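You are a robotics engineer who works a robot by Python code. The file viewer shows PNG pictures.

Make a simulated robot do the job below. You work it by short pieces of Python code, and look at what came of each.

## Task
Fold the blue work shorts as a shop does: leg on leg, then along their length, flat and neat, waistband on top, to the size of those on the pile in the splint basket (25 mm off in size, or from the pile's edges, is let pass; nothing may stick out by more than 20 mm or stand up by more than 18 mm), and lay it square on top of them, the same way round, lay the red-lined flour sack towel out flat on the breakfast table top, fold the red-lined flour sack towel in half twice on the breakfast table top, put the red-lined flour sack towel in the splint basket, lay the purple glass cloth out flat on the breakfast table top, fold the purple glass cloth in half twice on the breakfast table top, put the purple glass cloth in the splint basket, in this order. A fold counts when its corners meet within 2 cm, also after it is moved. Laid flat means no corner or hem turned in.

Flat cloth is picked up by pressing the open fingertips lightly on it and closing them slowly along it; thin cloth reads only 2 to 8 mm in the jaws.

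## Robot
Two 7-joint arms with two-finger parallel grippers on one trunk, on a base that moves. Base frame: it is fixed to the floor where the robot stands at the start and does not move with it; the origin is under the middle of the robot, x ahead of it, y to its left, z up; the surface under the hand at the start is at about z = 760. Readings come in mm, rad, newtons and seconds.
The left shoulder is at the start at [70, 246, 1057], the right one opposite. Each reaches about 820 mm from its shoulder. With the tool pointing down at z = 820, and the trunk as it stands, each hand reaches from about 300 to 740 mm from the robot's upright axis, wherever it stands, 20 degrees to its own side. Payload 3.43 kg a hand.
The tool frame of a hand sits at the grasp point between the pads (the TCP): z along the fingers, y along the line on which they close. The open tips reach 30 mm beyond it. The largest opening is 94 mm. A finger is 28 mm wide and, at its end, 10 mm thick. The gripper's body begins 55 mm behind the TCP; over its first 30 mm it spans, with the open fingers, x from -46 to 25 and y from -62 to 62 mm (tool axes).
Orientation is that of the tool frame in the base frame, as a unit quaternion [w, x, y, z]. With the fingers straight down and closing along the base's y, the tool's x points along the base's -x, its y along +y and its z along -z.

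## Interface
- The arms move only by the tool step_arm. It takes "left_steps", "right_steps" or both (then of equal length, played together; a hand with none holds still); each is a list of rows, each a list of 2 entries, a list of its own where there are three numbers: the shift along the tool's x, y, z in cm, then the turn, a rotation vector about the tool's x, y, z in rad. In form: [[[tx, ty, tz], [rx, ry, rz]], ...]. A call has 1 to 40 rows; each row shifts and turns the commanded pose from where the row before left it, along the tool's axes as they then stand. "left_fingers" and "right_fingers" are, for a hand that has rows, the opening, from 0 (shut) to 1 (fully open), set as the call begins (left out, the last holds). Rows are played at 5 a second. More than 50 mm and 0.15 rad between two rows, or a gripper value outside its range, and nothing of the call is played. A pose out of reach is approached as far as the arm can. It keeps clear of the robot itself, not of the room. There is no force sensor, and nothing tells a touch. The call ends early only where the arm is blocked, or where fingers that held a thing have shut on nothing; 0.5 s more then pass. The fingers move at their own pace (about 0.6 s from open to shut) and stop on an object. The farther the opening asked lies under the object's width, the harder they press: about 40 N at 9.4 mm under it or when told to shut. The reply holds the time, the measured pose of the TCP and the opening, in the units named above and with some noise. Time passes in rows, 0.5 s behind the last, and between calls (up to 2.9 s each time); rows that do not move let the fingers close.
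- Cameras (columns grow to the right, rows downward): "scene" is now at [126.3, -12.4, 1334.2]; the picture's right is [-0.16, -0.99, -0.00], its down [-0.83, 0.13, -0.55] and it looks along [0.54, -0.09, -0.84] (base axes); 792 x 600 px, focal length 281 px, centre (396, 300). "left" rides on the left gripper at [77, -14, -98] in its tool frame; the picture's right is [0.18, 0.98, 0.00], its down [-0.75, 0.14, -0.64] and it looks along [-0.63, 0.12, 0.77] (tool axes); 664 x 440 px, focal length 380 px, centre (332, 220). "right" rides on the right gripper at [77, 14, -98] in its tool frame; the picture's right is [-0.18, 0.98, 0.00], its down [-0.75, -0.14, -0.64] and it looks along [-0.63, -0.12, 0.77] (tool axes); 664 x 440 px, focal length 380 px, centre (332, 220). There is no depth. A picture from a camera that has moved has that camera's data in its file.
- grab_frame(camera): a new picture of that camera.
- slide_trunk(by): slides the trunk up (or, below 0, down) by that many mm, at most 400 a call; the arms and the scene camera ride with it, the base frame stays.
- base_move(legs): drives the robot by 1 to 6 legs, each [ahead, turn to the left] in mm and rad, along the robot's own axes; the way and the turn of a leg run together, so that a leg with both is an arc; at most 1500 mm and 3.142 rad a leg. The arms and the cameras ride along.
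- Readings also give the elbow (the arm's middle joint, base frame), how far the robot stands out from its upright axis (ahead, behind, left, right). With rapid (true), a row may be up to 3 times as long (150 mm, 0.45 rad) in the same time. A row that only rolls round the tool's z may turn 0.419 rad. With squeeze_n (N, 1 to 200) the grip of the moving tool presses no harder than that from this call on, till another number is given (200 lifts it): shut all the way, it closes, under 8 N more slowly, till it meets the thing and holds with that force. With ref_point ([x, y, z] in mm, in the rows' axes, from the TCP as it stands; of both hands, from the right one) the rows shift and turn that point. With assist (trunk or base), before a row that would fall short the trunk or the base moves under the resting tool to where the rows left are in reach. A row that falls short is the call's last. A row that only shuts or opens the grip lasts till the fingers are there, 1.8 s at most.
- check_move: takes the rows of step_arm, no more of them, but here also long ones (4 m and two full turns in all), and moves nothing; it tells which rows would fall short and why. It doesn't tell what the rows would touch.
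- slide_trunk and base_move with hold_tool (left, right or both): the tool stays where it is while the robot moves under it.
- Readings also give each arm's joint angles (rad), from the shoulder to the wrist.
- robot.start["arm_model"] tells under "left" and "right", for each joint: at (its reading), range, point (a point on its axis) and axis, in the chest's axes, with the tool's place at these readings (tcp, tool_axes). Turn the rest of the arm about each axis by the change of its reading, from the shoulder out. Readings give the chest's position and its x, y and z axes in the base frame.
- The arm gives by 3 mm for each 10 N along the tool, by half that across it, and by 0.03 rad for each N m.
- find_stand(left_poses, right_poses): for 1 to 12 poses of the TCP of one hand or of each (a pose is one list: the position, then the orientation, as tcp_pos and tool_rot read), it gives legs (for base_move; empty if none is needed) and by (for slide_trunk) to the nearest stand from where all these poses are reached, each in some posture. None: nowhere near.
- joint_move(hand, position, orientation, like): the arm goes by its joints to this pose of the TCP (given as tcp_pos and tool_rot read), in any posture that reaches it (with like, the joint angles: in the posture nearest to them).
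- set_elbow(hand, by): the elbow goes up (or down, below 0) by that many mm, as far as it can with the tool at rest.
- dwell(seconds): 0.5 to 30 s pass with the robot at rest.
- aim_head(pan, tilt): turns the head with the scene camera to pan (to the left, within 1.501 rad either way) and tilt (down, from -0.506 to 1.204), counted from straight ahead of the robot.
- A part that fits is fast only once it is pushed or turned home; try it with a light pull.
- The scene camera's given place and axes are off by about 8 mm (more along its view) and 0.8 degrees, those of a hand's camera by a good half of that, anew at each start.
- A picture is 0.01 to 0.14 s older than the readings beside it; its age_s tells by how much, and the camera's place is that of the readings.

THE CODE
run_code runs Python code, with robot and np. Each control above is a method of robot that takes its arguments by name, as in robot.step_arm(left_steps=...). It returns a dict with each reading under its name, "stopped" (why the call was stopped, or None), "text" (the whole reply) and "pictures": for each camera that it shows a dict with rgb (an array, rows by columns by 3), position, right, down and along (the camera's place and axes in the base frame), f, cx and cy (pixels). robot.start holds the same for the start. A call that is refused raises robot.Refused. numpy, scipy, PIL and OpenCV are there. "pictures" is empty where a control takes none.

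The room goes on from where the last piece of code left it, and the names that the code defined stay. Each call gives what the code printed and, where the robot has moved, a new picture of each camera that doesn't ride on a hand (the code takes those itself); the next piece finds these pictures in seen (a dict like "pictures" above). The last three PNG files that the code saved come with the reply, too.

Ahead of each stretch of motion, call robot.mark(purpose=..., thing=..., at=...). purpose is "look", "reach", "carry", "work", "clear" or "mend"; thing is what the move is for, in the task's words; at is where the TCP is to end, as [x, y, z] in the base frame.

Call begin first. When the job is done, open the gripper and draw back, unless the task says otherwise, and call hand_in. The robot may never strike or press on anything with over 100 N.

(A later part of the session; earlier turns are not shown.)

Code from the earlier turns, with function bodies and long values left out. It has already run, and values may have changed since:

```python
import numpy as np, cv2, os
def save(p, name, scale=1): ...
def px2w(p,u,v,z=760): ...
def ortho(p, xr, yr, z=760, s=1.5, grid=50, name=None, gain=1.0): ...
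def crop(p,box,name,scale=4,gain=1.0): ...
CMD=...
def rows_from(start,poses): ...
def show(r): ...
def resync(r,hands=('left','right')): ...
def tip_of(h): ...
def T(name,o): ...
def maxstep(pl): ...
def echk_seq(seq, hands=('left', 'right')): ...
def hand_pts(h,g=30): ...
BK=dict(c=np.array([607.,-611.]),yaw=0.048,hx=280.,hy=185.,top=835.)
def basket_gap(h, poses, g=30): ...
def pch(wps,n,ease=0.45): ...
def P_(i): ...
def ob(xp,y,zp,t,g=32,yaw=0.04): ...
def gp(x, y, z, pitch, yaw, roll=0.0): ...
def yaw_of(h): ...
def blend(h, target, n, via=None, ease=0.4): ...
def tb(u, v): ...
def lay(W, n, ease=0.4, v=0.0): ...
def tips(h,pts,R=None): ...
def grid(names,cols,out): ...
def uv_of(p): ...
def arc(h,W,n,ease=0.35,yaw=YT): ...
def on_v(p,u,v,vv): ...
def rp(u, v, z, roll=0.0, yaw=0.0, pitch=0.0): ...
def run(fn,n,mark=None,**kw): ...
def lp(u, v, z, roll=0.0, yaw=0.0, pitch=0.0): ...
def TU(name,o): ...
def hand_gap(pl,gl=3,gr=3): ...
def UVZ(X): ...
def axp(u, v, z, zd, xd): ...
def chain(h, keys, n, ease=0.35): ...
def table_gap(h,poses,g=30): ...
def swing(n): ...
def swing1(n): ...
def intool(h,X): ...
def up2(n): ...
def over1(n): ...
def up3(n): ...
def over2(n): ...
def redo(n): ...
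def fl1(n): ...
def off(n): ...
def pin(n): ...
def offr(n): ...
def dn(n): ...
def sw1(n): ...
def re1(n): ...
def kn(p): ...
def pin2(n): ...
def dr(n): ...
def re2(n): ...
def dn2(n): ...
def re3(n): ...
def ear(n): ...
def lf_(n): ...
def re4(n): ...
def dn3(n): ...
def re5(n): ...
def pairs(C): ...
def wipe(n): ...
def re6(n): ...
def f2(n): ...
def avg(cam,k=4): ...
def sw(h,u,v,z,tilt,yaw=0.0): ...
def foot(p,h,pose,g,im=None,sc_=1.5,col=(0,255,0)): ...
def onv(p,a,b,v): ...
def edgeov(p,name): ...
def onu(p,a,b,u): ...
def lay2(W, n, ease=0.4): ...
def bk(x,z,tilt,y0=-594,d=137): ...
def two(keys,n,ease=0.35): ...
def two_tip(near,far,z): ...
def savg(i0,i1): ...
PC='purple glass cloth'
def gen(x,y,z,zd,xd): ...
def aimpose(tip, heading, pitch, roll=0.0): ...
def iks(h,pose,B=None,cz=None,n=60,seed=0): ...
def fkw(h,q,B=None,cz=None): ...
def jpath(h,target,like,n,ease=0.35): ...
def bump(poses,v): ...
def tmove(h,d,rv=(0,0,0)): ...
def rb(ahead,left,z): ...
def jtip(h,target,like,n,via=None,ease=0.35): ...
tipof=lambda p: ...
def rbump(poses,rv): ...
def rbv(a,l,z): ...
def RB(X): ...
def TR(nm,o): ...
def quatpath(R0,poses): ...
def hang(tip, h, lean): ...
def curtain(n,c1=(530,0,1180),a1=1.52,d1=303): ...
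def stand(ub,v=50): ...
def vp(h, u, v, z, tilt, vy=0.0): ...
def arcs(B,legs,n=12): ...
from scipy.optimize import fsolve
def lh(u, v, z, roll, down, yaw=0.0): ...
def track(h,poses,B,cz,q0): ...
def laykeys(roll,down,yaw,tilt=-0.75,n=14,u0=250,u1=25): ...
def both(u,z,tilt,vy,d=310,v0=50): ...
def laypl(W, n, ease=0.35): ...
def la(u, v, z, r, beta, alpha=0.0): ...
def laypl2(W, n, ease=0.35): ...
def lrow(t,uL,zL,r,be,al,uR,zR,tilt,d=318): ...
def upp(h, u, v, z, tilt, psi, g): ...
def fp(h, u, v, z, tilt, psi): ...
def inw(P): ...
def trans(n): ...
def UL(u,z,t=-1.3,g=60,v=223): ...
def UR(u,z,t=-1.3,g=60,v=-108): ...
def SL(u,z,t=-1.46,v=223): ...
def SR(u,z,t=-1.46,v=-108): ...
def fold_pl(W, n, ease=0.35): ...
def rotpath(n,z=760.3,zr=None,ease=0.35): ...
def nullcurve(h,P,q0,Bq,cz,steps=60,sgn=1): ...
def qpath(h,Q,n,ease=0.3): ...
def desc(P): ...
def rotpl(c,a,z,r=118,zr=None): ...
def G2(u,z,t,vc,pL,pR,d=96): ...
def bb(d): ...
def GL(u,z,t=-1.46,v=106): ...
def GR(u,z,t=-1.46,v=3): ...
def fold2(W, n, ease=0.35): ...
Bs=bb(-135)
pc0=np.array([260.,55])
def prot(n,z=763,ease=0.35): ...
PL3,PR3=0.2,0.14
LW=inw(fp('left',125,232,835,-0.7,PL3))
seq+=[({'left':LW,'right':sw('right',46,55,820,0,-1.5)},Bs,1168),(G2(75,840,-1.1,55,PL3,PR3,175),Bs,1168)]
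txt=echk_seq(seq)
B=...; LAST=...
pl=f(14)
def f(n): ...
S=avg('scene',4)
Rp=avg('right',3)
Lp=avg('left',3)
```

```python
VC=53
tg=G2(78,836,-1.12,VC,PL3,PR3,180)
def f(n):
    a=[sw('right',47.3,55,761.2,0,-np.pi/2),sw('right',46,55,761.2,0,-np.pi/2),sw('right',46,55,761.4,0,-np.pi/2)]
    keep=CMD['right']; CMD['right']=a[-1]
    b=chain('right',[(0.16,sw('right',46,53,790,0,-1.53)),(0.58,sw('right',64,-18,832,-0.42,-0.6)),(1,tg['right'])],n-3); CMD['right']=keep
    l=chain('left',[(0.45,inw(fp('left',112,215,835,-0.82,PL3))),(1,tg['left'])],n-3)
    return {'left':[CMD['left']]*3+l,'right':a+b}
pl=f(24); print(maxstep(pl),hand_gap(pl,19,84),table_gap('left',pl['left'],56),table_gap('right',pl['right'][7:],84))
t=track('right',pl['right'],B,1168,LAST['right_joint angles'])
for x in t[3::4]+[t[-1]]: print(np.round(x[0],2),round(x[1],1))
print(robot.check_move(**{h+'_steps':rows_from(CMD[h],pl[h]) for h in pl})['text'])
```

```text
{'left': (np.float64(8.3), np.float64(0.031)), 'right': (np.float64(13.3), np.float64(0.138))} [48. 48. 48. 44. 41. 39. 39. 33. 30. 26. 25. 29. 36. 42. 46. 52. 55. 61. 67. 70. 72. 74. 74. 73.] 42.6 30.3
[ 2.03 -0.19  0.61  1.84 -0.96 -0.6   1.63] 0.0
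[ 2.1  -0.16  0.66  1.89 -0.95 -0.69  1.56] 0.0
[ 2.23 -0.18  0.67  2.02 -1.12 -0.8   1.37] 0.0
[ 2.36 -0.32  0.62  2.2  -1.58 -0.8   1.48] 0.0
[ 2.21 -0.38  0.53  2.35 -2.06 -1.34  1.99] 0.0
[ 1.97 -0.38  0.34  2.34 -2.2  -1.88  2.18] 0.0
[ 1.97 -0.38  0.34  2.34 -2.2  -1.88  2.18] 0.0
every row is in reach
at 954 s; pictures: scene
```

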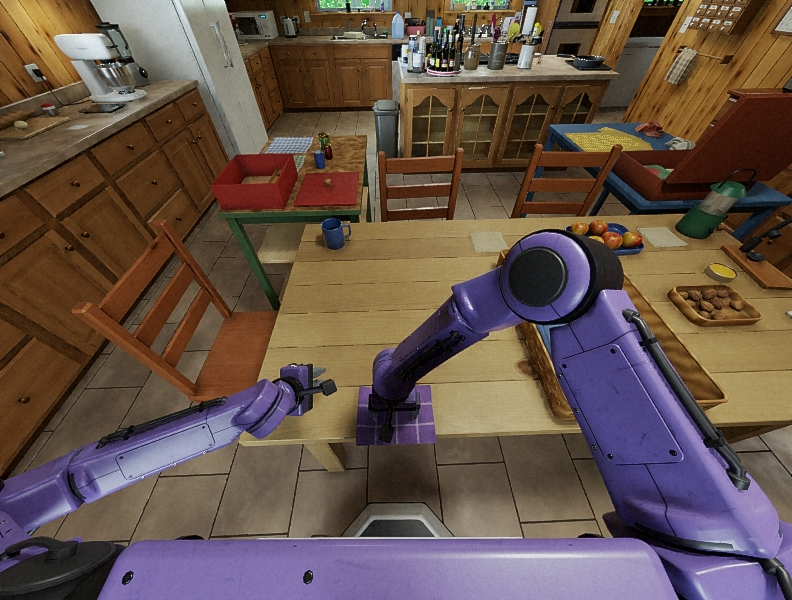

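```python
PR3=0.18; tg=G2(78,836,-1.12,VC,PL3,PR3,184)
def f(n):
    a=[sw('right',47.3,55,761.2,0,-np.pi/2),sw('right',46,55,761.2,0,-np.pi/2),sw('right',46,55,761.4,0,-np.pi/2)]
    keep=CMD['right']; CMD['right']=a[-1]
    b=chain('right',[(0.16,sw('right',46,53,790,0,-1.53)),(0.58,sw('right',64,-25,830,-0.42,-0.55)),(1,tg['right'])],n-3); CMD['right']=keep
    l=chain('left',[(0.42,inw(fp('left',118,226,835,-0.78,PL3))),(1,tg['left'])],n-3)
    return {'left':[CMD['left']]*3+l,'right':a+b}
pl=f(25); print(hand_gap(pl,19,84).min())
r=run(f,25,('reach',PC))
if r and not r['stopped']:
    S0=avg('scene',4); ortho(S0,(210,460),(-190,110),z=764,s=3,name='o.png',gain=1.3)
    robot.mark(purpose='reach',thing=PC,at=[*map(float,np.round(CMD['right'][0]-[122,2,0]))])
    r=robot.base_move(legs=[[-122.0,0.0]]); LAST=r; resync(r); show(r); B=r['robot x, y, heading']; Bh=B[2]
    print(np.round(uv_of(B[:2])),[desc(CMD[h]) for h in CMD])
    S=avg('scene',4); crop(S,(345,335,450,415),'c.png',8,1.3)
```

```text
32.0
25 rows {'left': (9.2, 0.032), 'right': (13.9, 0.137)}
t 959.7 stopped None base [-51.9, -49.3, 0.016] chest z 1168
 left [316.5  53.5 849.9] err [-2.4  0.4  1. ] rot err 0.002 w 18.7 j [ 0.16  0.88  1.91  2.36 -1.08  1.38 -0.49] elbow [52.0, 404.0, 967.0]
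 right [ 325.5 -141.9  850. ] err [-2.2  0.1  1.1] rot err 0.002 w 84.7 j [ 1.91 -0.19  0.35  2.36 -2.34 -1.94  2.06] elbow [295.0, -227.0, 1236.0]
t 961.3 stopped None base [-168.5, -53.1, 0.009] chest z 1168
 left [195.9  51.1 850.7] err [0. 0. 0.] rot err 0.000 w 18.7 j [ 0.16  0.88  1.91  2.36 -1.08  1.38 -0.49] elbow [-66.0, 402.0, 967.0]
 right [ 204.2 -144.2  850.6] err [0. 0. 0.] rot err 0.000 w 84.7 j [ 1.9  -0.19  0.35  2.36 -2.34 -1.95  2.06] elbow [175.0, -230.0, 1235.0]
[-440.   67.] [([-45.0, 148.0, 838.0], [0.88, -0.21, -0.43]), ([-45.0, -36.0, 838.0], [0.89, 0.18, -0.43])]
at 961 s; pictures: scene, o.png, c.png
```

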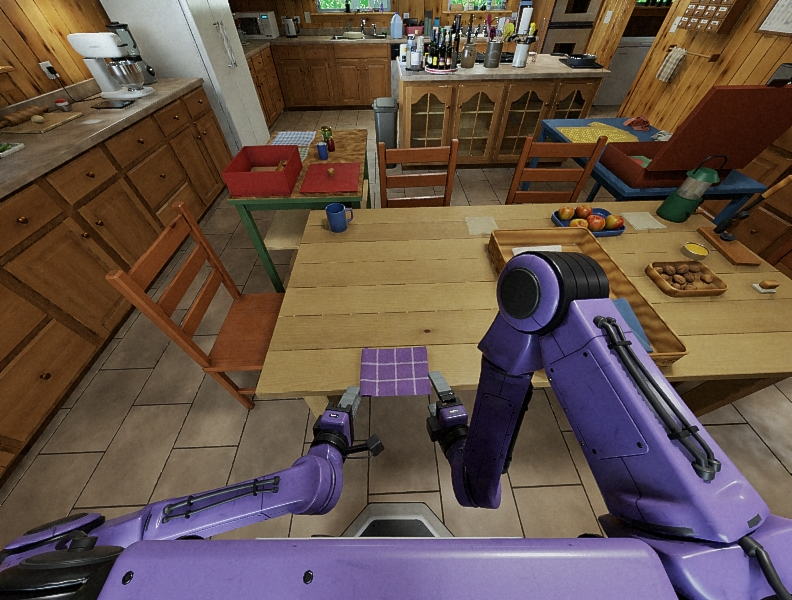

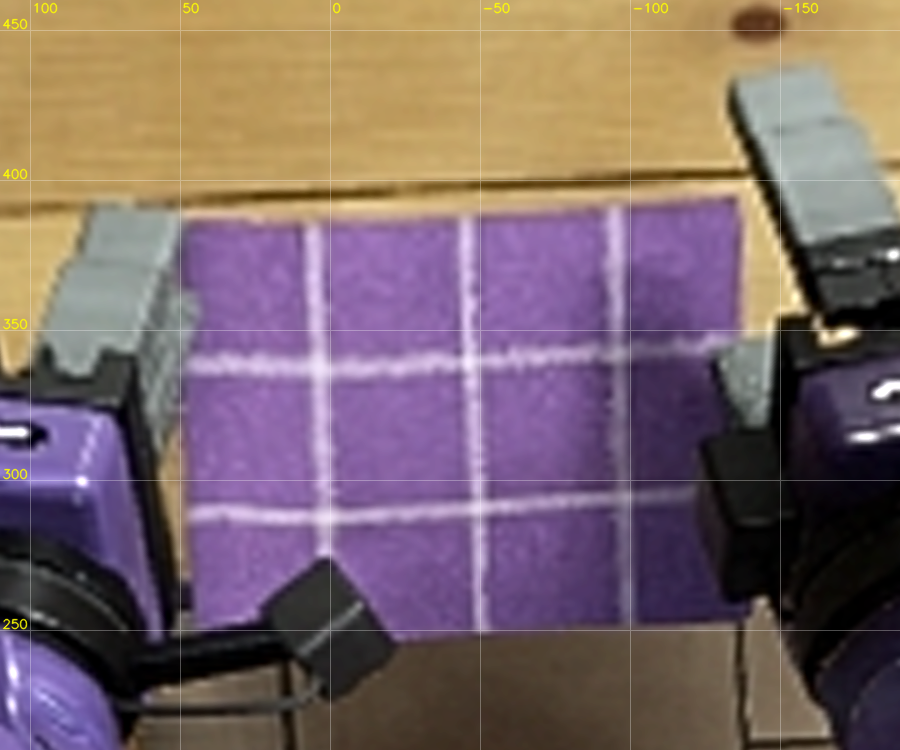

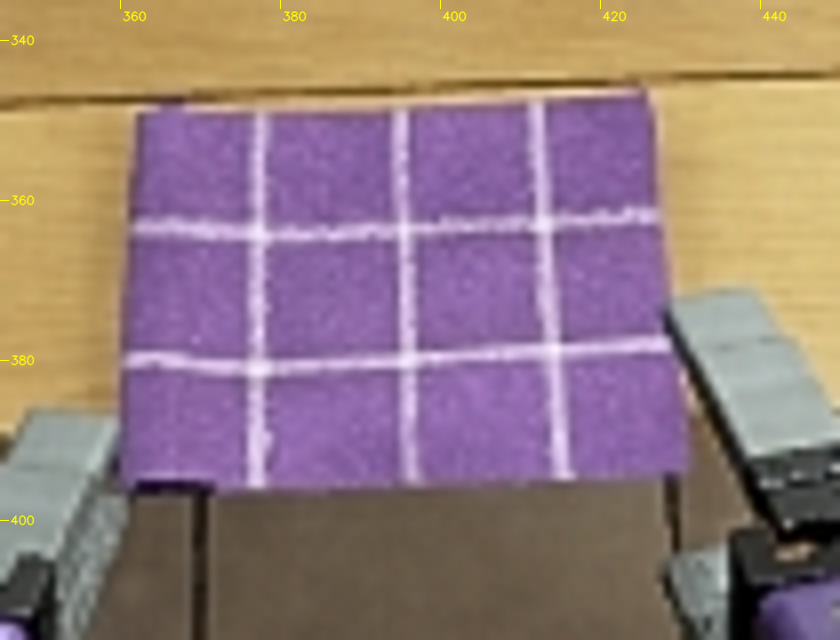

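```python
for nm,q,z in (('nearL',(360,395.5),764),('nearR',(431,394),760),('mid',(396.5,395.6),757)): print(nm,np.round(uv_of(px2w(S,*q,z)),1))
VC=53.5
k1=G2(-46,792,-1.36,VC,PL3,PR3,166); k2=G2(-36,762,-1.46,VC,PL3,PR3,152); k3=G2(-20,760,-1.46,VC,PL3,PR3,148)
def f(n): return two([(0.42,(k1['left'],k1['right'])),(0.78,(k2['left'],k2['right'])),(1,(k3['left'],k3['right']))],n)
pl=f(12); print(hand_gap(pl,56,56).min(),table_gap('left',pl['left'],56),table_gap('right',pl['right'],56))
r=run(f,12,('reach',PC),lf=56/94,rf=56/94)
S=avg('scene',4); Lp=avg('left',4); crop(Lp,(230,0,450,260),'l.png',4,1.6); Rp=avg('right',4); crop(Rp,(210,40,430,320),'r.png',4,1.8)
```

```text
nearL [-20.8 145.4]
nearR [-22.1 -39.3]
mid [-21.7  50.8]
46.0 20.3 20.6
12 rows {'left': (11.6, 0.055), 'right': (11.6, 0.054)}
t 964.1 stopped None base [-168.6, -53.1, 0.009] chest z 1168
 left [220.   31.4 762.5] err [ 1.   0.4 -0.8] rot err 0.006 w 55.8 j [ 0.15  0.65  1.79  1.82 -1.68  1.31 -0.04] elbow [-64.0, 349.0, 924.0]
 right [ 227.3 -127.6  762.9] err [ 1.2  0.5 -0.4] rot err 0.005 w 56.4 j [ 1.39 -0.2   0.23  1.83 -2.25 -2.42  2.22] elbow [172.0, -230.0, 1089.0]
at 964 s; pictures: scene, l.png, r.png
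```

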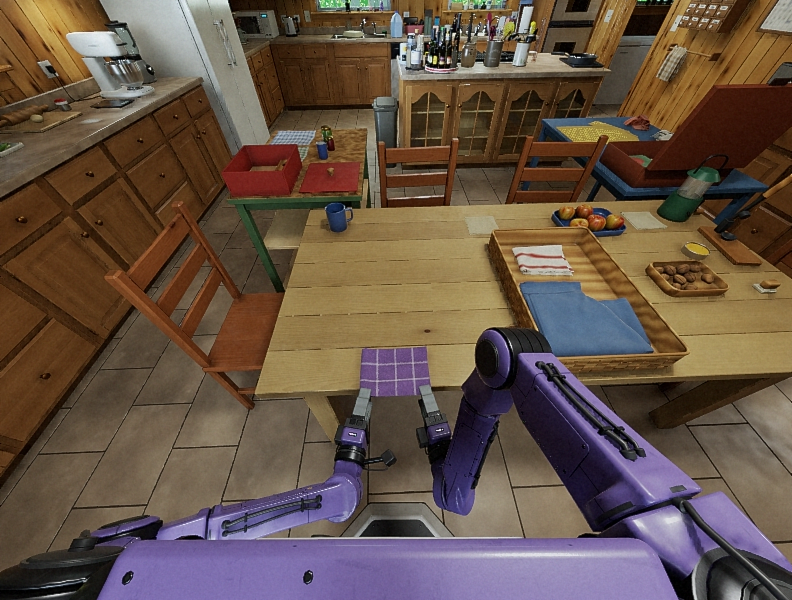

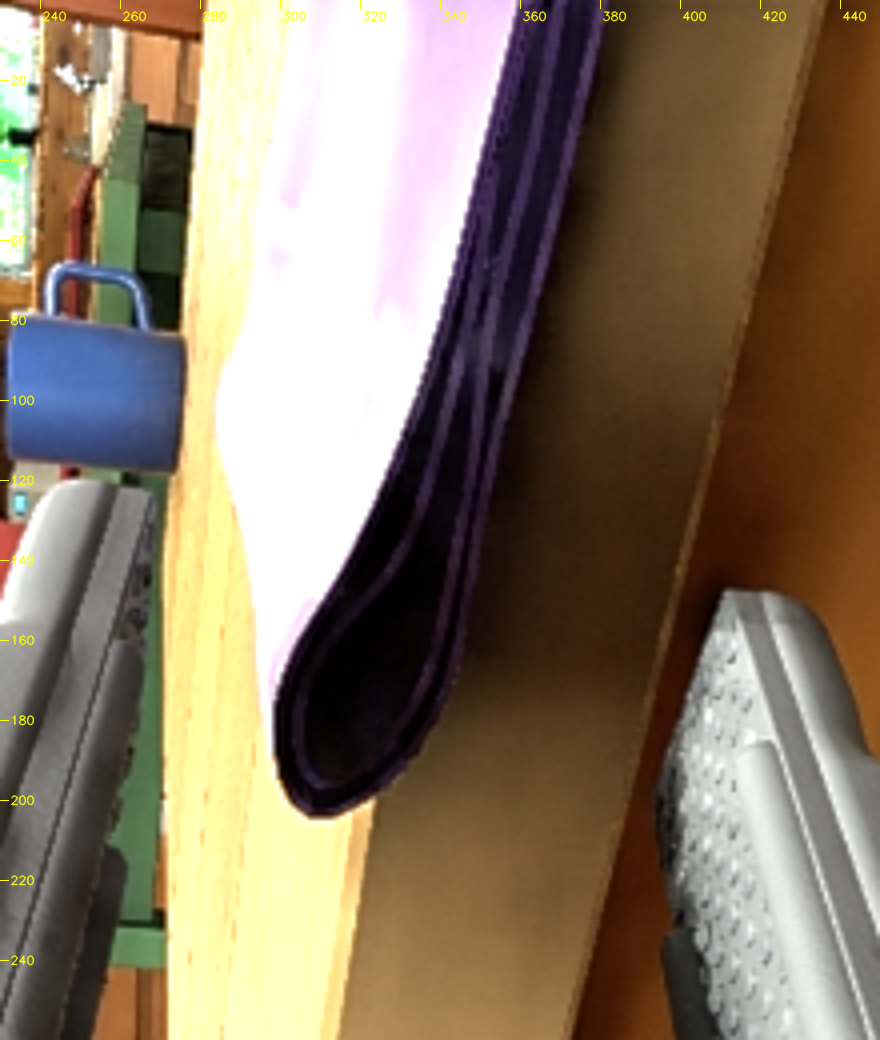

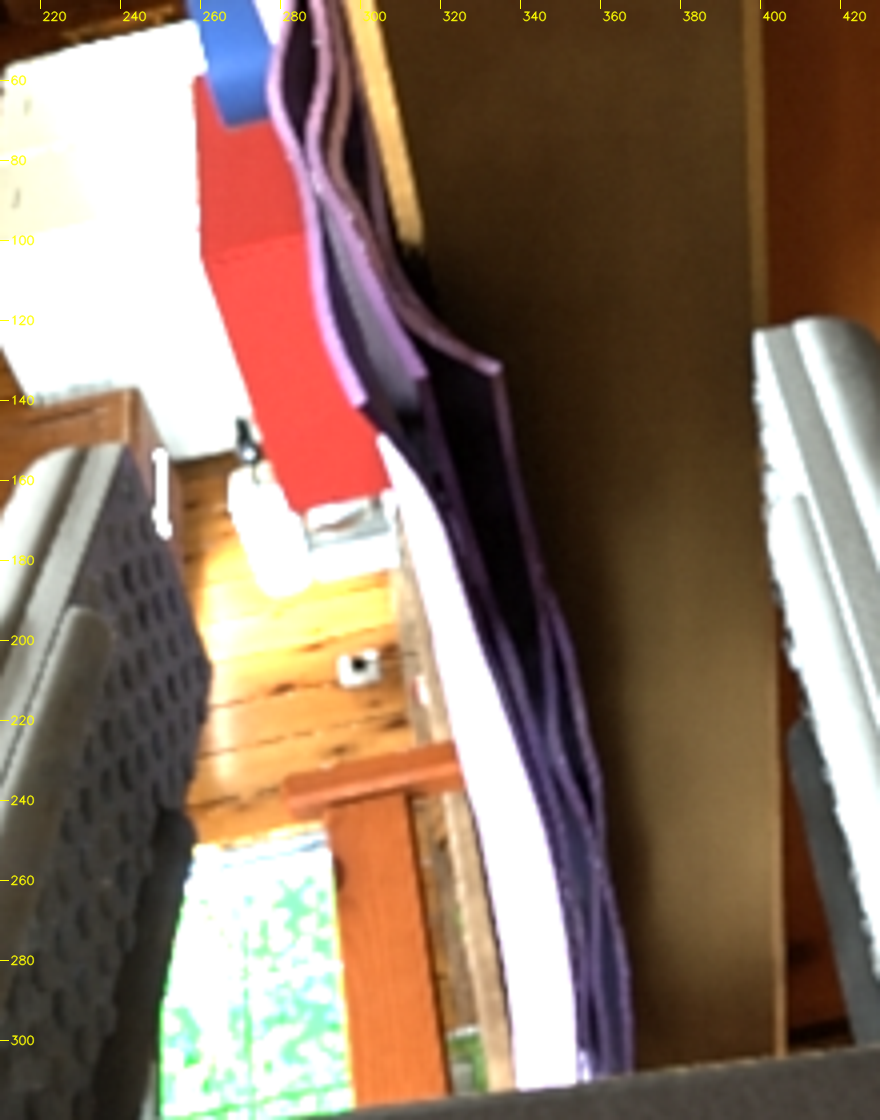

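```python
for q in [(300,141),(316,134),(335,132)]: print(q,onv(Rp,*q,-39),onv(Rp,*q,-42))
X=TU('Rtop',[(S,431,394),(Rp,300,141)]); X=TU('Lloop',[(S,360,395.5),(Lp,310,204)])
for q in [(300,180),(340,175),(352,120),(330,110)]: print(q,onu(Lp,*q,-21))
```

```text
(300, 141) [-21.5 -39.  765.3] [-25.5 -42.  764.9]
(316, 134) [-19.7 -39.  759.6] [-23.7 -42.  759.5]
(335, 132) [-20.9 -39.  753.2] [-24.9 -42.  753.3]
Rtop [-22.9 -39.2 764.9] [0.8 0.8]
Lloop [-22.  144.4 768.6] [0.2 0.2]
(300, 180) [-21.  134.2 773.9]
(340, 175) [-21.  130.5 758. ]
(352, 120) [-21.  107.9 757.2]
(330, 110) [-21.  105.2 766.1]
at 964 s; pictures: none, as the robot has not moved
```

```python
def HL(u,z,t=-1.46,v=121.5): return inw(fp('left',u,v,z,t,PL3))
def HR(u,z,t=-1.46,v=-22.5): return fp('right',u,v,z,t,PR3)
r=run(lambda n:{'left':blend('left',HL(-5.8,763.5),n),'right':blend('right',HR(-5.5,762.6),n)},4,('reach',PC))
if r and not r['stopped']:
    ss=[0,0.05,0.2,0.45,0.7,0.9,1,1,1]
    r=run(lambda n:{'left':[HL(-5.8-1.5*s,763.5-0.6*s) for s in ss],'right':[HR(-5.5-2.6*s,762.6) for s in ss]},9,('reach',PC),lf=0,rf=0,squeeze_n=30)
    Lp=avg('left',3); Rp=avg('right',3); crop(Rp,(220,50,440,230),'r.png',4,1.8); crop(Lp,(230,50,450,230),'l.png',4,1.5)
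```

```text
4 rows {'left': (4.6, 0.0), 'right': (4.3, 0.0)}
t 965.4 stopped None base [-168.6, -53.1, 0.009] chest z 1169
 left [234.5  26.1 766.3] err [ 1.   0.4 -0.5] rot err 0.006 w 55.8 j [ 0.16  0.63  1.82  1.81 -1.65  1.28 -0.05] elbow [-60.0, 343.0, 922.0]
 right [ 241.4 -129.8  765.3] err [ 0.7 -0.4 -0.6] rot err 0.005 w 56.4 j [ 1.41 -0.17  0.24  1.82 -2.33 -2.35  2.16] elbow [175.0, -238.0, 1095.0]
9 rows {'left': (0.4, 0.0), 'right': (0.6, 0.0)}
t 968.9 stopped None base [-168.6, -53.1, 0.009] chest z 1169
 left [233.5  25.6 766.3] err [ 1.5 -0.   0.1] rot err 0.005 w 5.1 j [ 0.16  0.63  1.81  1.8  -1.66  1.28 -0.04] elbow [-59.9, 342.0, 922.0]
 right [ 239.2 -129.3  766.1] err [1.1 0.2 0.2] rot err 0.005 w 4.1 j [ 1.41 -0.16  0.24  1.82 -2.32 -2.36  2.16] elbow [175.0, -239.0, 1094.0]
at 969 s; pictures: scene, r.png, l.png
```

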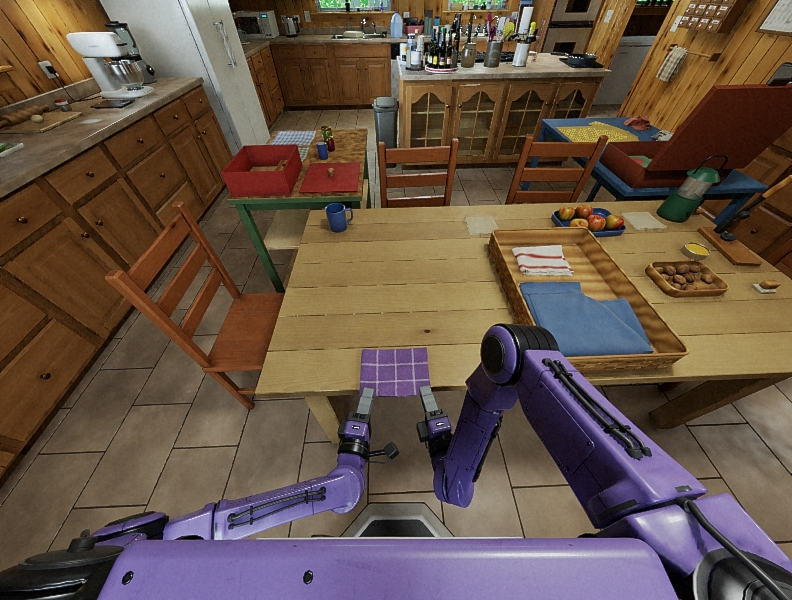

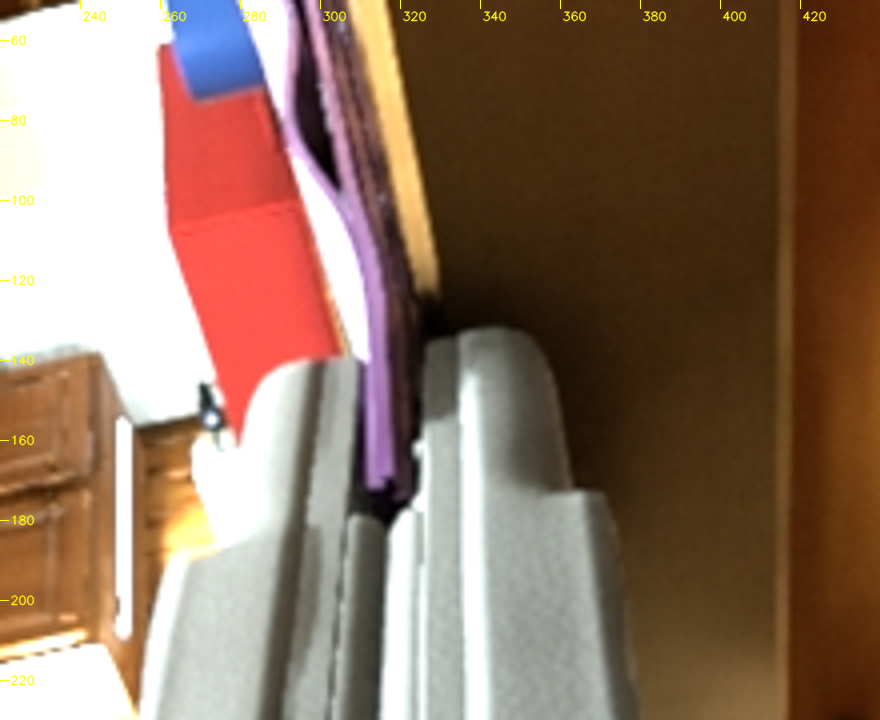

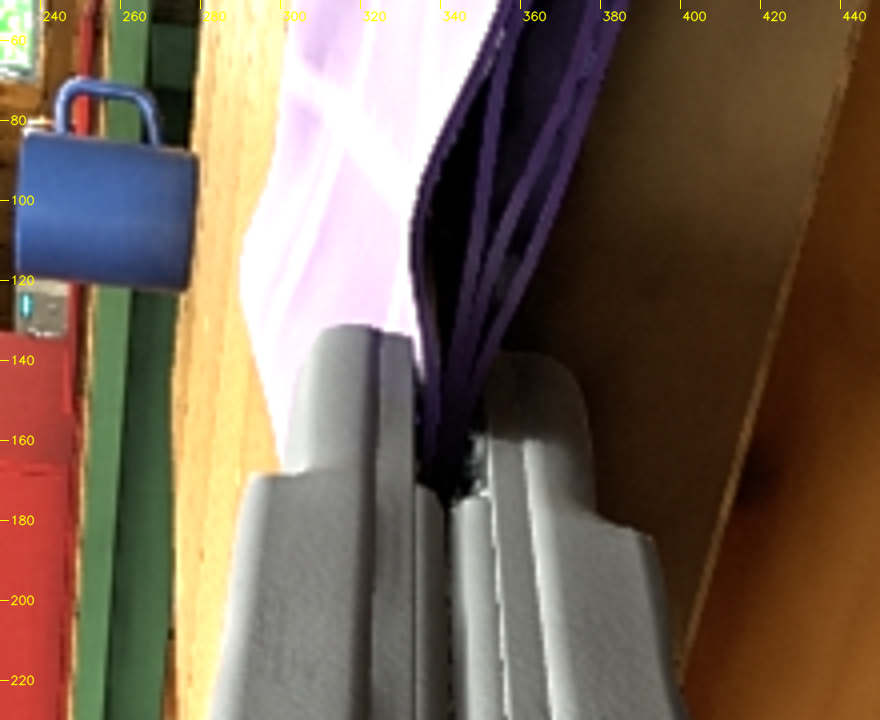

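```python
def car(W,n,ease=0.35):
    W=pch(W,n,ease); return {'left':[HL(w[0],w[2],w[3],w[4]) for w in W],'right':[HR(w[1],w[2],w[3],w[5]) for w in W]}
W1=[(0,-7.3,-8.1,762.8,-1.46,121.5,-22.5),(0.16,-6,-6.3,776,-1.37,121.8,-22.8),(0.4,3,3,798,-1.17,122,-23),(1,45,45,858,-0.7,122.5,-23.5)]
pl=car(W1,11); print(table_gap('left',pl['left'],5),table_gap('right',pl['right'],5))
t=track('right',pl['right'],B,1168,LAST['right_joint angles']); print(np.round(t[-1][0],2),t[-1][1])
for q,el,ep in nullcurve('right',pl['right'][-1],t[-1][0],B,1168,steps=25)[::6]: print('   ',np.round(q,2),np.round(el),round(ep,1))
r=run(lambda n:car(W1,n),11,('carry',PC))
if r and not r['stopped']:
    r=robot.set_elbow(hand='right',by=-180); LAST=r; show(r)
    W2=[(0,45,45,858,-0.7,122.5,-23.5),(0.4,68,68,912,-0.42,122.5,-23.5),(1,80,80,1012,-0.22,122.5,-23.5)]
    r=run(lambda n:car(W2,n),10,('carry',PC))
    S=avg('scene',3); Rp=avg('right',3); save(Rp,'r.png'); Lp=avg('left',3); save(Lp,'l.png')
```

```text
5.7 6.7
[ 2.35 -0.17  0.35  2.19 -2.71 -0.68  1.67] 0.002549275298060157
    [ 2.33 -0.12  0.37  2.19 -2.67 -0.7   1.6 ] [ 297. -201. 1345.] 0.0
    [ 2.19  0.18  0.5   2.19 -2.47 -0.82  1.18] [ 319. -285. 1313.] 0.0
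    [ 1.97  0.48  0.71  2.19 -2.35 -1.01  0.83] [ 323. -364. 1250.] 0.0
    [ 1.65  0.71  1.02  2.19 -2.31 -1.19  0.56] [ 307. -415. 1172.] 0.0
    [ 1.27  0.81  1.4   2.19 -2.31 -1.34  0.35] [ 279. -436. 1099.] 0.0
11 rows {'left': (15.0, 0.089), 'right': (15.0, 0.089)}
t 971.7 stopped None base [-168.6, -53.1, 0.009] chest z 1168
 left [295.8  29.3 880.1] err [ 1.3 -0.2 -0.4] rot err 0.003 w 4.8 j [ 0.56  0.69  2.09  2.18 -0.22  1.6  -0.9 ] elbow [32.0, 361.0, 972.0]
 right [ 303.1 -127.8  880.1] err [ 1.5 -0.2 -0.5] rot err 0.004 w 4.1 j [ 2.3  -0.05  0.38  2.18 -2.65 -0.7   1.51] elbow [133.0, -268.0, 1339.0]
t 973.6 stopped None base [-168.6, -53.1, 0.009] chest z 1168
 left [295.8  29.4 880.1] err [ 1.3 -0.1 -0.4] rot err 0.006 w 4.8 j [ 0.56  0.69  2.09  2.18 -0.22  1.6  -0.89] elbow [32.0, 361.0, 973.0]
 right [ 302.9 -127.6  880. ] err [ 1.3  0.  -0.6] rot err 0.003 w 4.1 j [ 1.58  0.74  1.09  2.17 -2.31 -1.2   0.5 ] elbow [133.0, -471.0, 1157.0]
10 rows {'left': (19.9, 0.073), 'right': (19.9, 0.073)}
t 976.1 stopped None base [-168.6, -53.1, 0.009] chest z 1168
 left [ 343.3   31.4 1039.9] err [ 1.3 -0.2 -0.8] rot err 0.007 w 4.8 j [ 1.15  0.52  2.2   1.82  0.39  2.21 -1.29] elbow [140.0, 323.0, 1078.0]
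 right [ 350.6 -125.2 1040.5] err [ 1.5  0.3 -0.3] rot err 0.006 w 4.1 j [ 1.96  0.64  1.28  1.79 -0.98 -1.42 -0.13] elbow [135.0, -444.0, 1254.0]
at 977 s; pictures: scene, r.png, l.png
```

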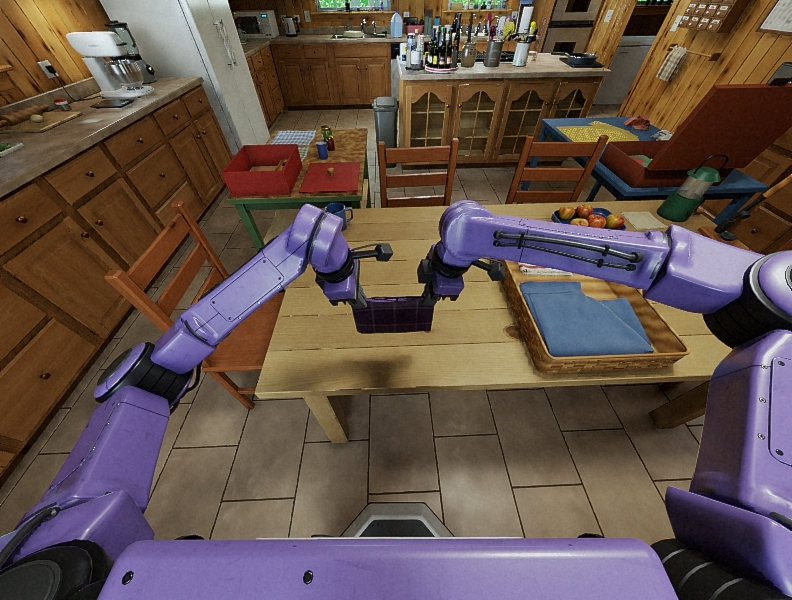

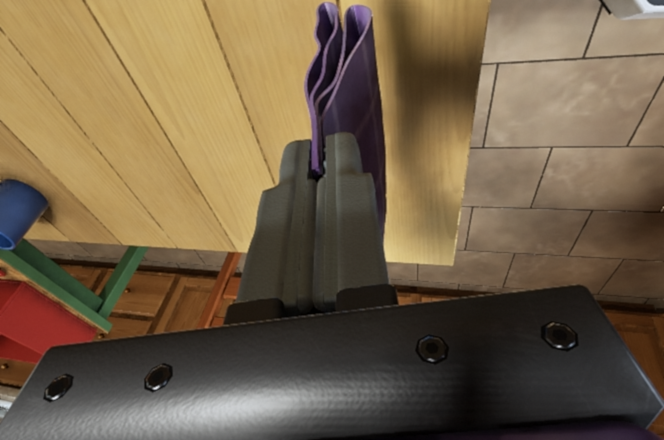

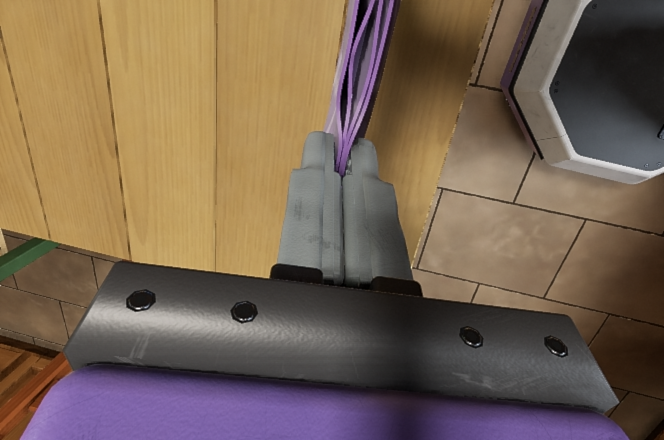

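```python
G=[100.,-594.,0.048]; B0=LAST['robot x, y, heading']
def legs3(x): return [[70.0,float(x[0])],[float(x[1]),0.0],[70.0,float(G[2]-B0[2]-x[0])]]
x=fsolve(lambda x:arcs(B0,legs3(x))[-1,:2]-G[:2],[-1.2,480]); print(legs3(x)); A=arcs(B0,legs3(x),4); print(np.round(A,2))
robot.mark(purpose='carry',thing=PC,at=[620.0,-650.0,1040.0])
r=robot.base_move(legs=legs3(x)); LAST=r; resync(r); show(r); B=r['robot x, y, heading']; Bh=B[2]
print([np.round(tip_of(h),1) for h in CMD])
S=avg('scene',4); Rp=avg('right',4); save(Rp,'r.png'); Lp=avg('left',4); save(Lp,'l.png')
```

```text
[[70.0, -1.2475262980303083], [493.44967530193577, 0.0], [70.0, 1.2865262980303083]]
[[-151.29  -55.66   -0.3 ]
 [-135.6   -63.41   -0.61]
 [-123.04  -75.6    -0.93]
 [-114.84  -91.06   -1.24]
 [ -74.6  -207.67   -1.24]
 [ -34.36 -324.29   -1.24]
 [   5.88 -440.9    -1.24]
 [  46.12 -557.52   -1.24]
 [  54.41 -572.94   -0.92]
 [  67.14 -584.94   -0.6 ]
 [  83.01 -592.31   -0.27]
 [ 100.4  -594.28    0.05]]
t 986.0 stopped None base [121.2, -597.8, 0.044] chest z 1168
 left [ 635.1 -497.  1039.7] err [0. 0. 0.] rot err 0.000 w 4.8 j [ 1.14  0.52  2.22  1.82  0.37  2.23 -1.31] elbow [420.9, -214.0, 1074.0]
 right [ 648.1 -653.4 1040. ] err [0. 0. 0.] rot err 0.000 w 4.1 j [ 1.96  0.64  1.27  1.79 -0.98 -1.41 -0.13] elbow [443.0, -979.0, 1255.0]
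[array([ 641.9, -502.3, 1011. ]), array([ 653.9, -647.7, 1011.1])]
at 986 s; pictures: scene, r.png, l.png
```

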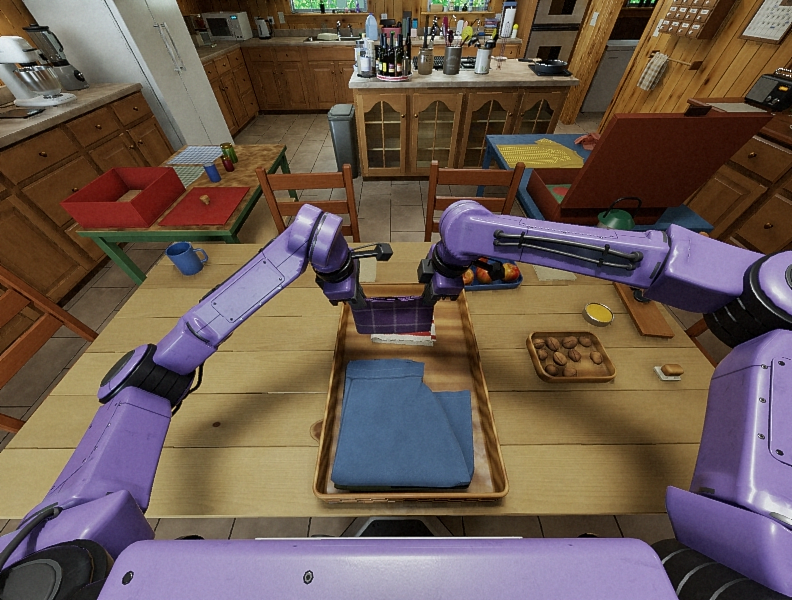

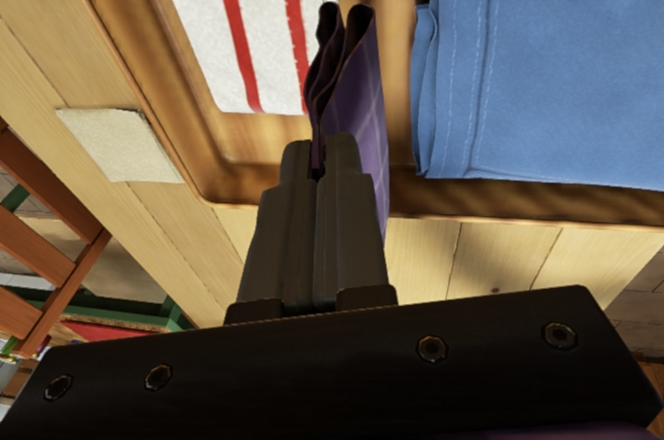

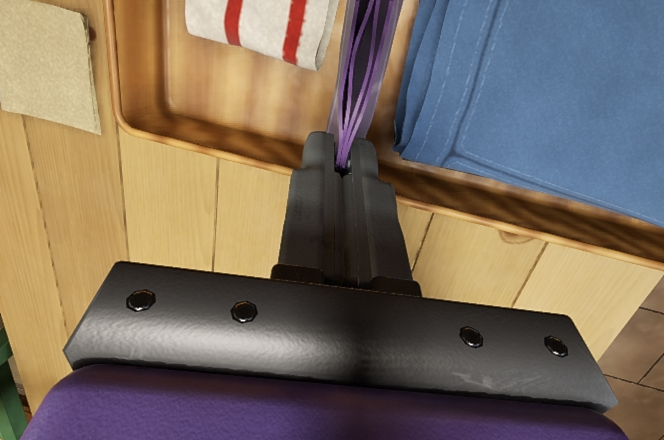

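```python
def scan(o,name,depth=0):
    try:
        a=np.asarray(o,float)
        if a.size and a.size<=60 and a.shape[-1]==3:
            b=a.reshape(-1,3)
            if ((abs(b[:,0]-702)<30)&(abs(b[:,1]+683)<30)&(abs(b[:,2]-772)<20)).any(): print(name,np.round(b,1).tolist())
    except Exception:
        if isinstance(o,dict) and depth<1 and len(o)<20:
            for k,v in o.items(): scan(v,name+'['+str(k)+']',depth+1)
for k,v in list(globals().items()):
    if isinstance(v,(list,tuple,np.ndarray,dict)): scan(v,k)
S=avg('scene',8); crop(S,(335,275,485,385),'c.png',7,1.2); crop(Lp,(150,0,360,110),'l.png',5,1.2); crop(Rp,(160,0,340,130),'r.png',5,1.1)
```

```text
C[T] [[708.8, -691.1, 769.1]]
C[B] [[705.3, -675.3, 776.4]]
C[Rb] [[692.7, -682.6, 766.6]]
C[Rt] [[705.6, -681.1, 768.7]]
at 986 s; pictures: c.png, l.png, r.png
```

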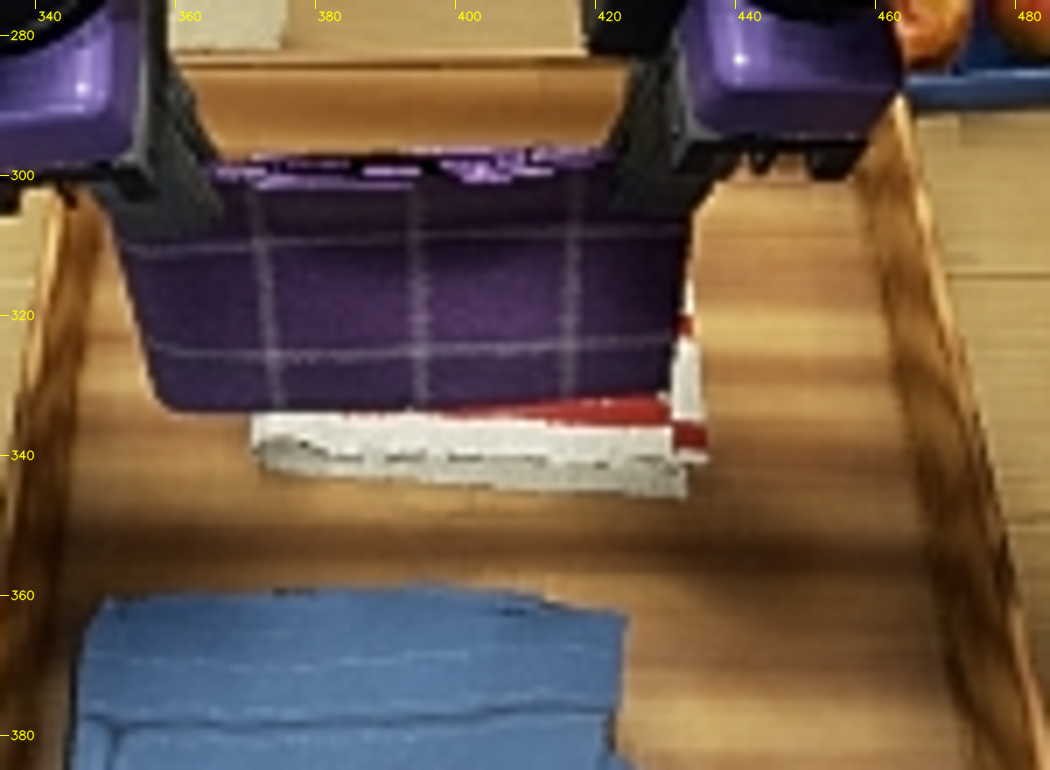

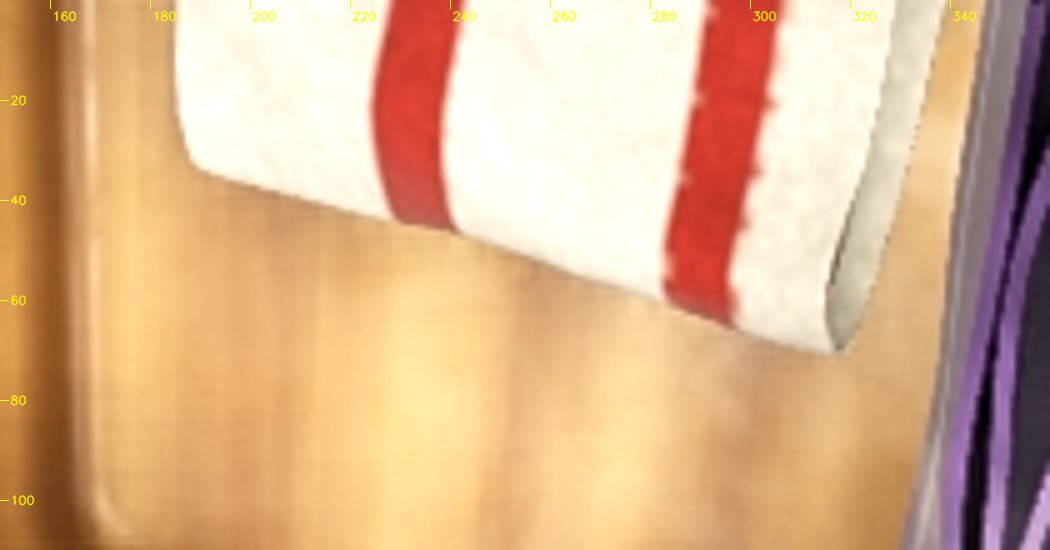

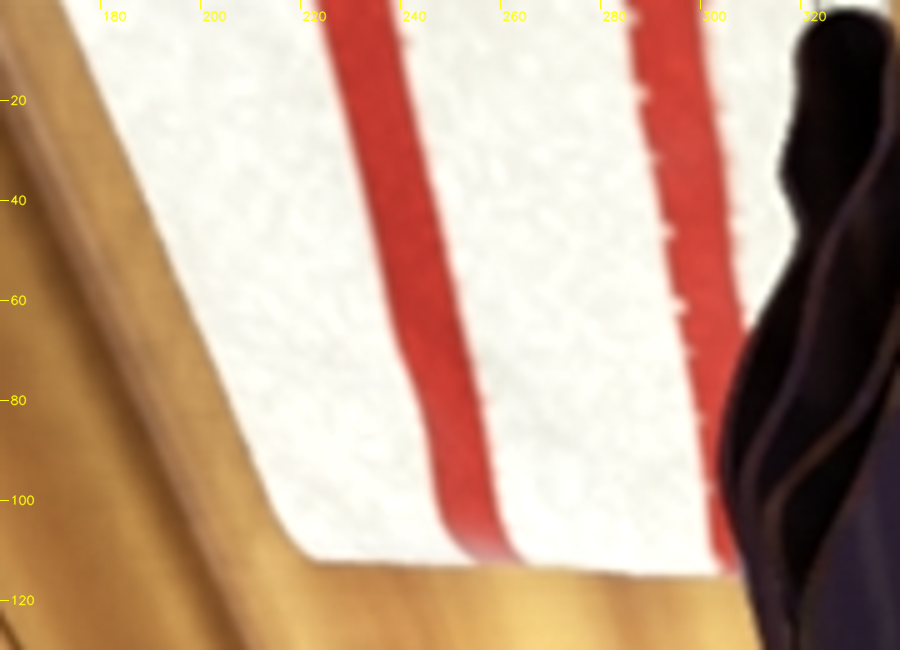

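```python
X=T('far-left',[(Lp,189,33),(Rp,221,111)]); X=T('stripe1 left',[(Lp,235,46),(Rp,258,112)]); X=T('near-left',[(Lp,318,70),(S,371,340)])
for q in [(172,0),(195,55),(212,95)]: print(q,np.round(px2w(Rp,*q,780),1))
for q in [(185,0),(186,25)]: print(q,np.round(px2w(Lp,*q,782),1))
for q,z in [((433,346),767),((436,341),769),((431,340),776),((372,343),768),((400,344.5),767)]: print(q,np.round(px2w(S,*q,z),1))
# the hanging packet's lower right end
X=T('packet bottom right',[(Rp,345,5),(S,429.5,331)])
print(BK)
```

```text
far-left [ 836.3 -500.   775.4] [0.9 0.9]
stripe1 left [ 790.3 -500.2  774.6] [2.3 2.3]
near-left [ 703.5 -499.3  771.6] [0.3 0.3]
(172, 0) [ 843.1 -619.5  780. ]
(195, 55) [ 840.7 -568.5  780. ]
(212, 95) [ 838.3 -523.4  780. ]
(185, 0) [ 837.4 -527.9  782. ]
(186, 25) [ 835.2 -507.1  782. ]
(433, 346) [ 693.1 -681.5  767. ]
(436, 341) [ 709.4 -690.8  769. ]
(431, 340) [ 707.7 -675.4  776. ]
(372, 343) [ 695.6 -502.5  768. ]
(400, 344.5) [ 694.4 -585.1  767. ]
packet bottom right [ 664.1 -658.6  887. ] [3. 3.]
{'c': array([ 607., -611.]), 'yaw': 0.048, 'hx': 283.0, 'hy': 185.0, 'top': 848.0}
at 986 s; pictures: none, as the robot has not moved
```

```python
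def BKp(x,zL,zR,t,y0=-596,d=146):
    e=np.array([-np.sin(0.048),np.cos(0.048)]); c=np.array([x,y0+(x-780)*0.048]); a=uv_of(c+e*d/2); b=uv_of(c-e*d/2)
    return HL(a[0],zL,t,a[1]),HR(b[0],zR,t,b[1])
def shorts_gap(h,poses,g):
    P=hand_pts(h,g); m=1e9
    for p,R in poses:
        X=p+R.apply(P); m=min(m,np.hypot(np.clip(X[:,0]-632,0,None),np.clip(X[:,2]-816,0,None)).min())
    return round(float(m),1)
for args in ((715,801,793,-0.55),(715,801,793,-0.5),(715,801,793,-0.62),(700,826,818,-0.5)):
    for y0 in (-596,-588):
        L_,R_=BKp(*args,y0=y0); print(args,y0,'basket',basket_gap('left',[L_],19),basket_gap('right',[R_],19),'shorts',shorts_gap('left',[L_],19),shorts_gap('right',[R_],19))
seq=[BKp(790,960,958,-0.4),BKp(800,925,922,-0.45),BKp(770,872,868,-0.55),BKp(715,801,793,-0.55),BKp(690,850,845,-0.5)]
print(robot.check_move(left_steps=rows_from(CMD['left'],[s[0] for s in seq]),right_steps=rows_from(CMD['right'],[s[1] for s in seq]))['text'])
```

```text
(715, 801, 793, -0.55) -596 basket (np.float64(32.3), np.float64(789.6)) (np.float64(8.3), np.float64(781.8)) shorts 16.4 12.4
(715, 801, 793, -0.55) -588 basket (np.float64(24.8), np.float64(789.6)) (np.float64(8.3), np.float64(781.8)) shorts 16.4 12.4
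(715, 801, 793, -0.5) -596 basket (np.float64(33.9), np.float64(790.3)) (np.float64(12.1), np.float64(782.5)) shorts 20.9 17.0
(715, 801, 793, -0.5) -588 basket (np.float64(26.0), np.float64(790.3)) (np.float64(12.1), np.float64(782.5)) shorts 20.9 17.0
(715, 801, 793, -0.62) -596 basket (np.float64(31.0), np.float64(788.7)) (np.float64(2.7), np.float64(780.9)) shorts 10.0 5.7
(715, 801, 793, -0.62) -588 basket (np.float64(23.0), np.float64(788.7)) (np.float64(2.7), np.float64(780.9)) shorts 10.0 5.7
(700, 826, 818, -0.5) -596 basket (np.float64(39.4), np.float64(815.3)) (np.float64(37.1), np.float64(807.5)) shorts 36.9 39.0
(700, 826, 818, -0.5) -588 basket (np.float64(32.0), np.float64(815.3)) (np.float64(37.1), np.float64(807.5)) shorts 36.9 39.0
every row is in reach
at 986 s; pictures: scene
```

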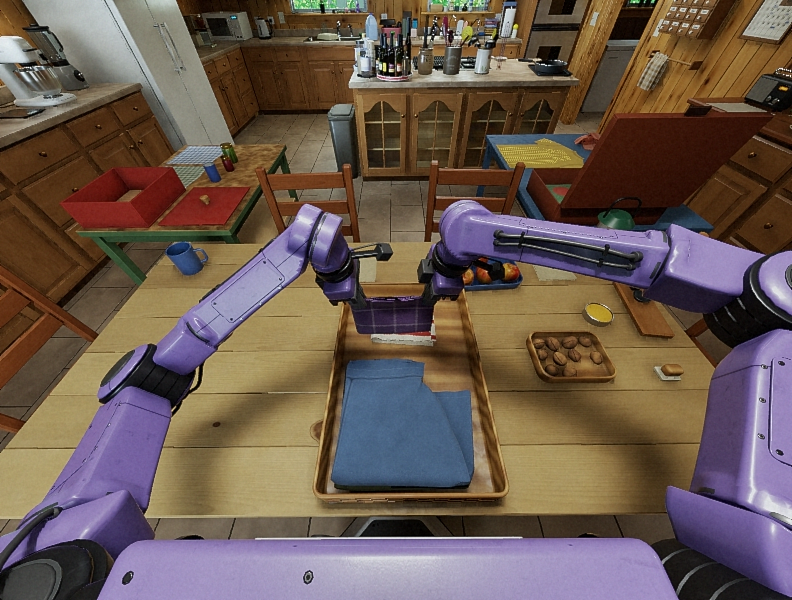

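```python
show(LAST)
Y0=-595
k1=BKp(735,985,984,-0.33,y0=Y0+4); k2=BKp(802,930,928,-0.45,y0=Y0)
def f(n): return two([(0.5,k1),(1,k2)],n)
pl=f(14); print(hand_gap(pl,5,4).min(),basket_gap('left',pl['left'],5),basket_gap('right',pl['right'],5),[round(float(np.linalg.norm(tipof(a)-tipof(b))),1) for a,b in zip(pl['left'],pl['right'])])
r=run(f,14,('carry',PC))
S=avg('scene',5); crop(S,(335,265,485,375),'c.png',7,1.3); Rp=avg('right',4); save(Rp,'r.png'); Lp=avg('left',4); save(Lp,'l.png')
```

```text
t 986.0 stopped None base [121.2, -597.8, 0.044] chest z 1168
 left [ 635.1 -497.  1039.7] err [0. 0. 0.] rot err 0.000 w 4.8 j [ 1.14  0.52  2.22  1.82  0.37  2.23 -1.31] elbow [420.9, -214.0, 1074.0]
 right [ 648.1 -653.4 1040. ] err [0. 0. 0.] rot err 0.000 w 4.1 j [ 1.96  0.64  1.27  1.79 -0.98 -1.41 -0.13] elbow [443.0, -979.0, 1255.0]
43.0 (np.float64(110.5), np.float64(923.1)) (np.float64(109.2), np.float64(921.3)) [145.9, 145.9, 145.9, 146.0, 146.0, 146.0, 146.0, 146.0, 146.0, 146.0, 146.0, 146.0, 146.0, 146.0]
14 rows {'left': (14.7, 0.02), 'right': (14.2, 0.021)}
t 989.6 stopped None base [121.2, -597.8, 0.044] chest z 1168
 left [ 785.  -515.4  956.5] err [-0.5  0.3 -0. ] rot err 0.004 w 4.8 j [ 1.1   0.26  2.19  1.25  0.32  1.65 -1.38] elbow [440.0, -285.0, 1054.0]
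 right [ 792.5 -672.4  955. ] err [-0.5  0.4  0.4] rot err 0.004 w 4.1 j [ 1.7   0.48  1.25  1.33 -1.34 -1.07 -0.43] elbow [475.0, -937.0, 1193.0]
at 990 s; pictures: scene, c.png, r.png, l.png
```

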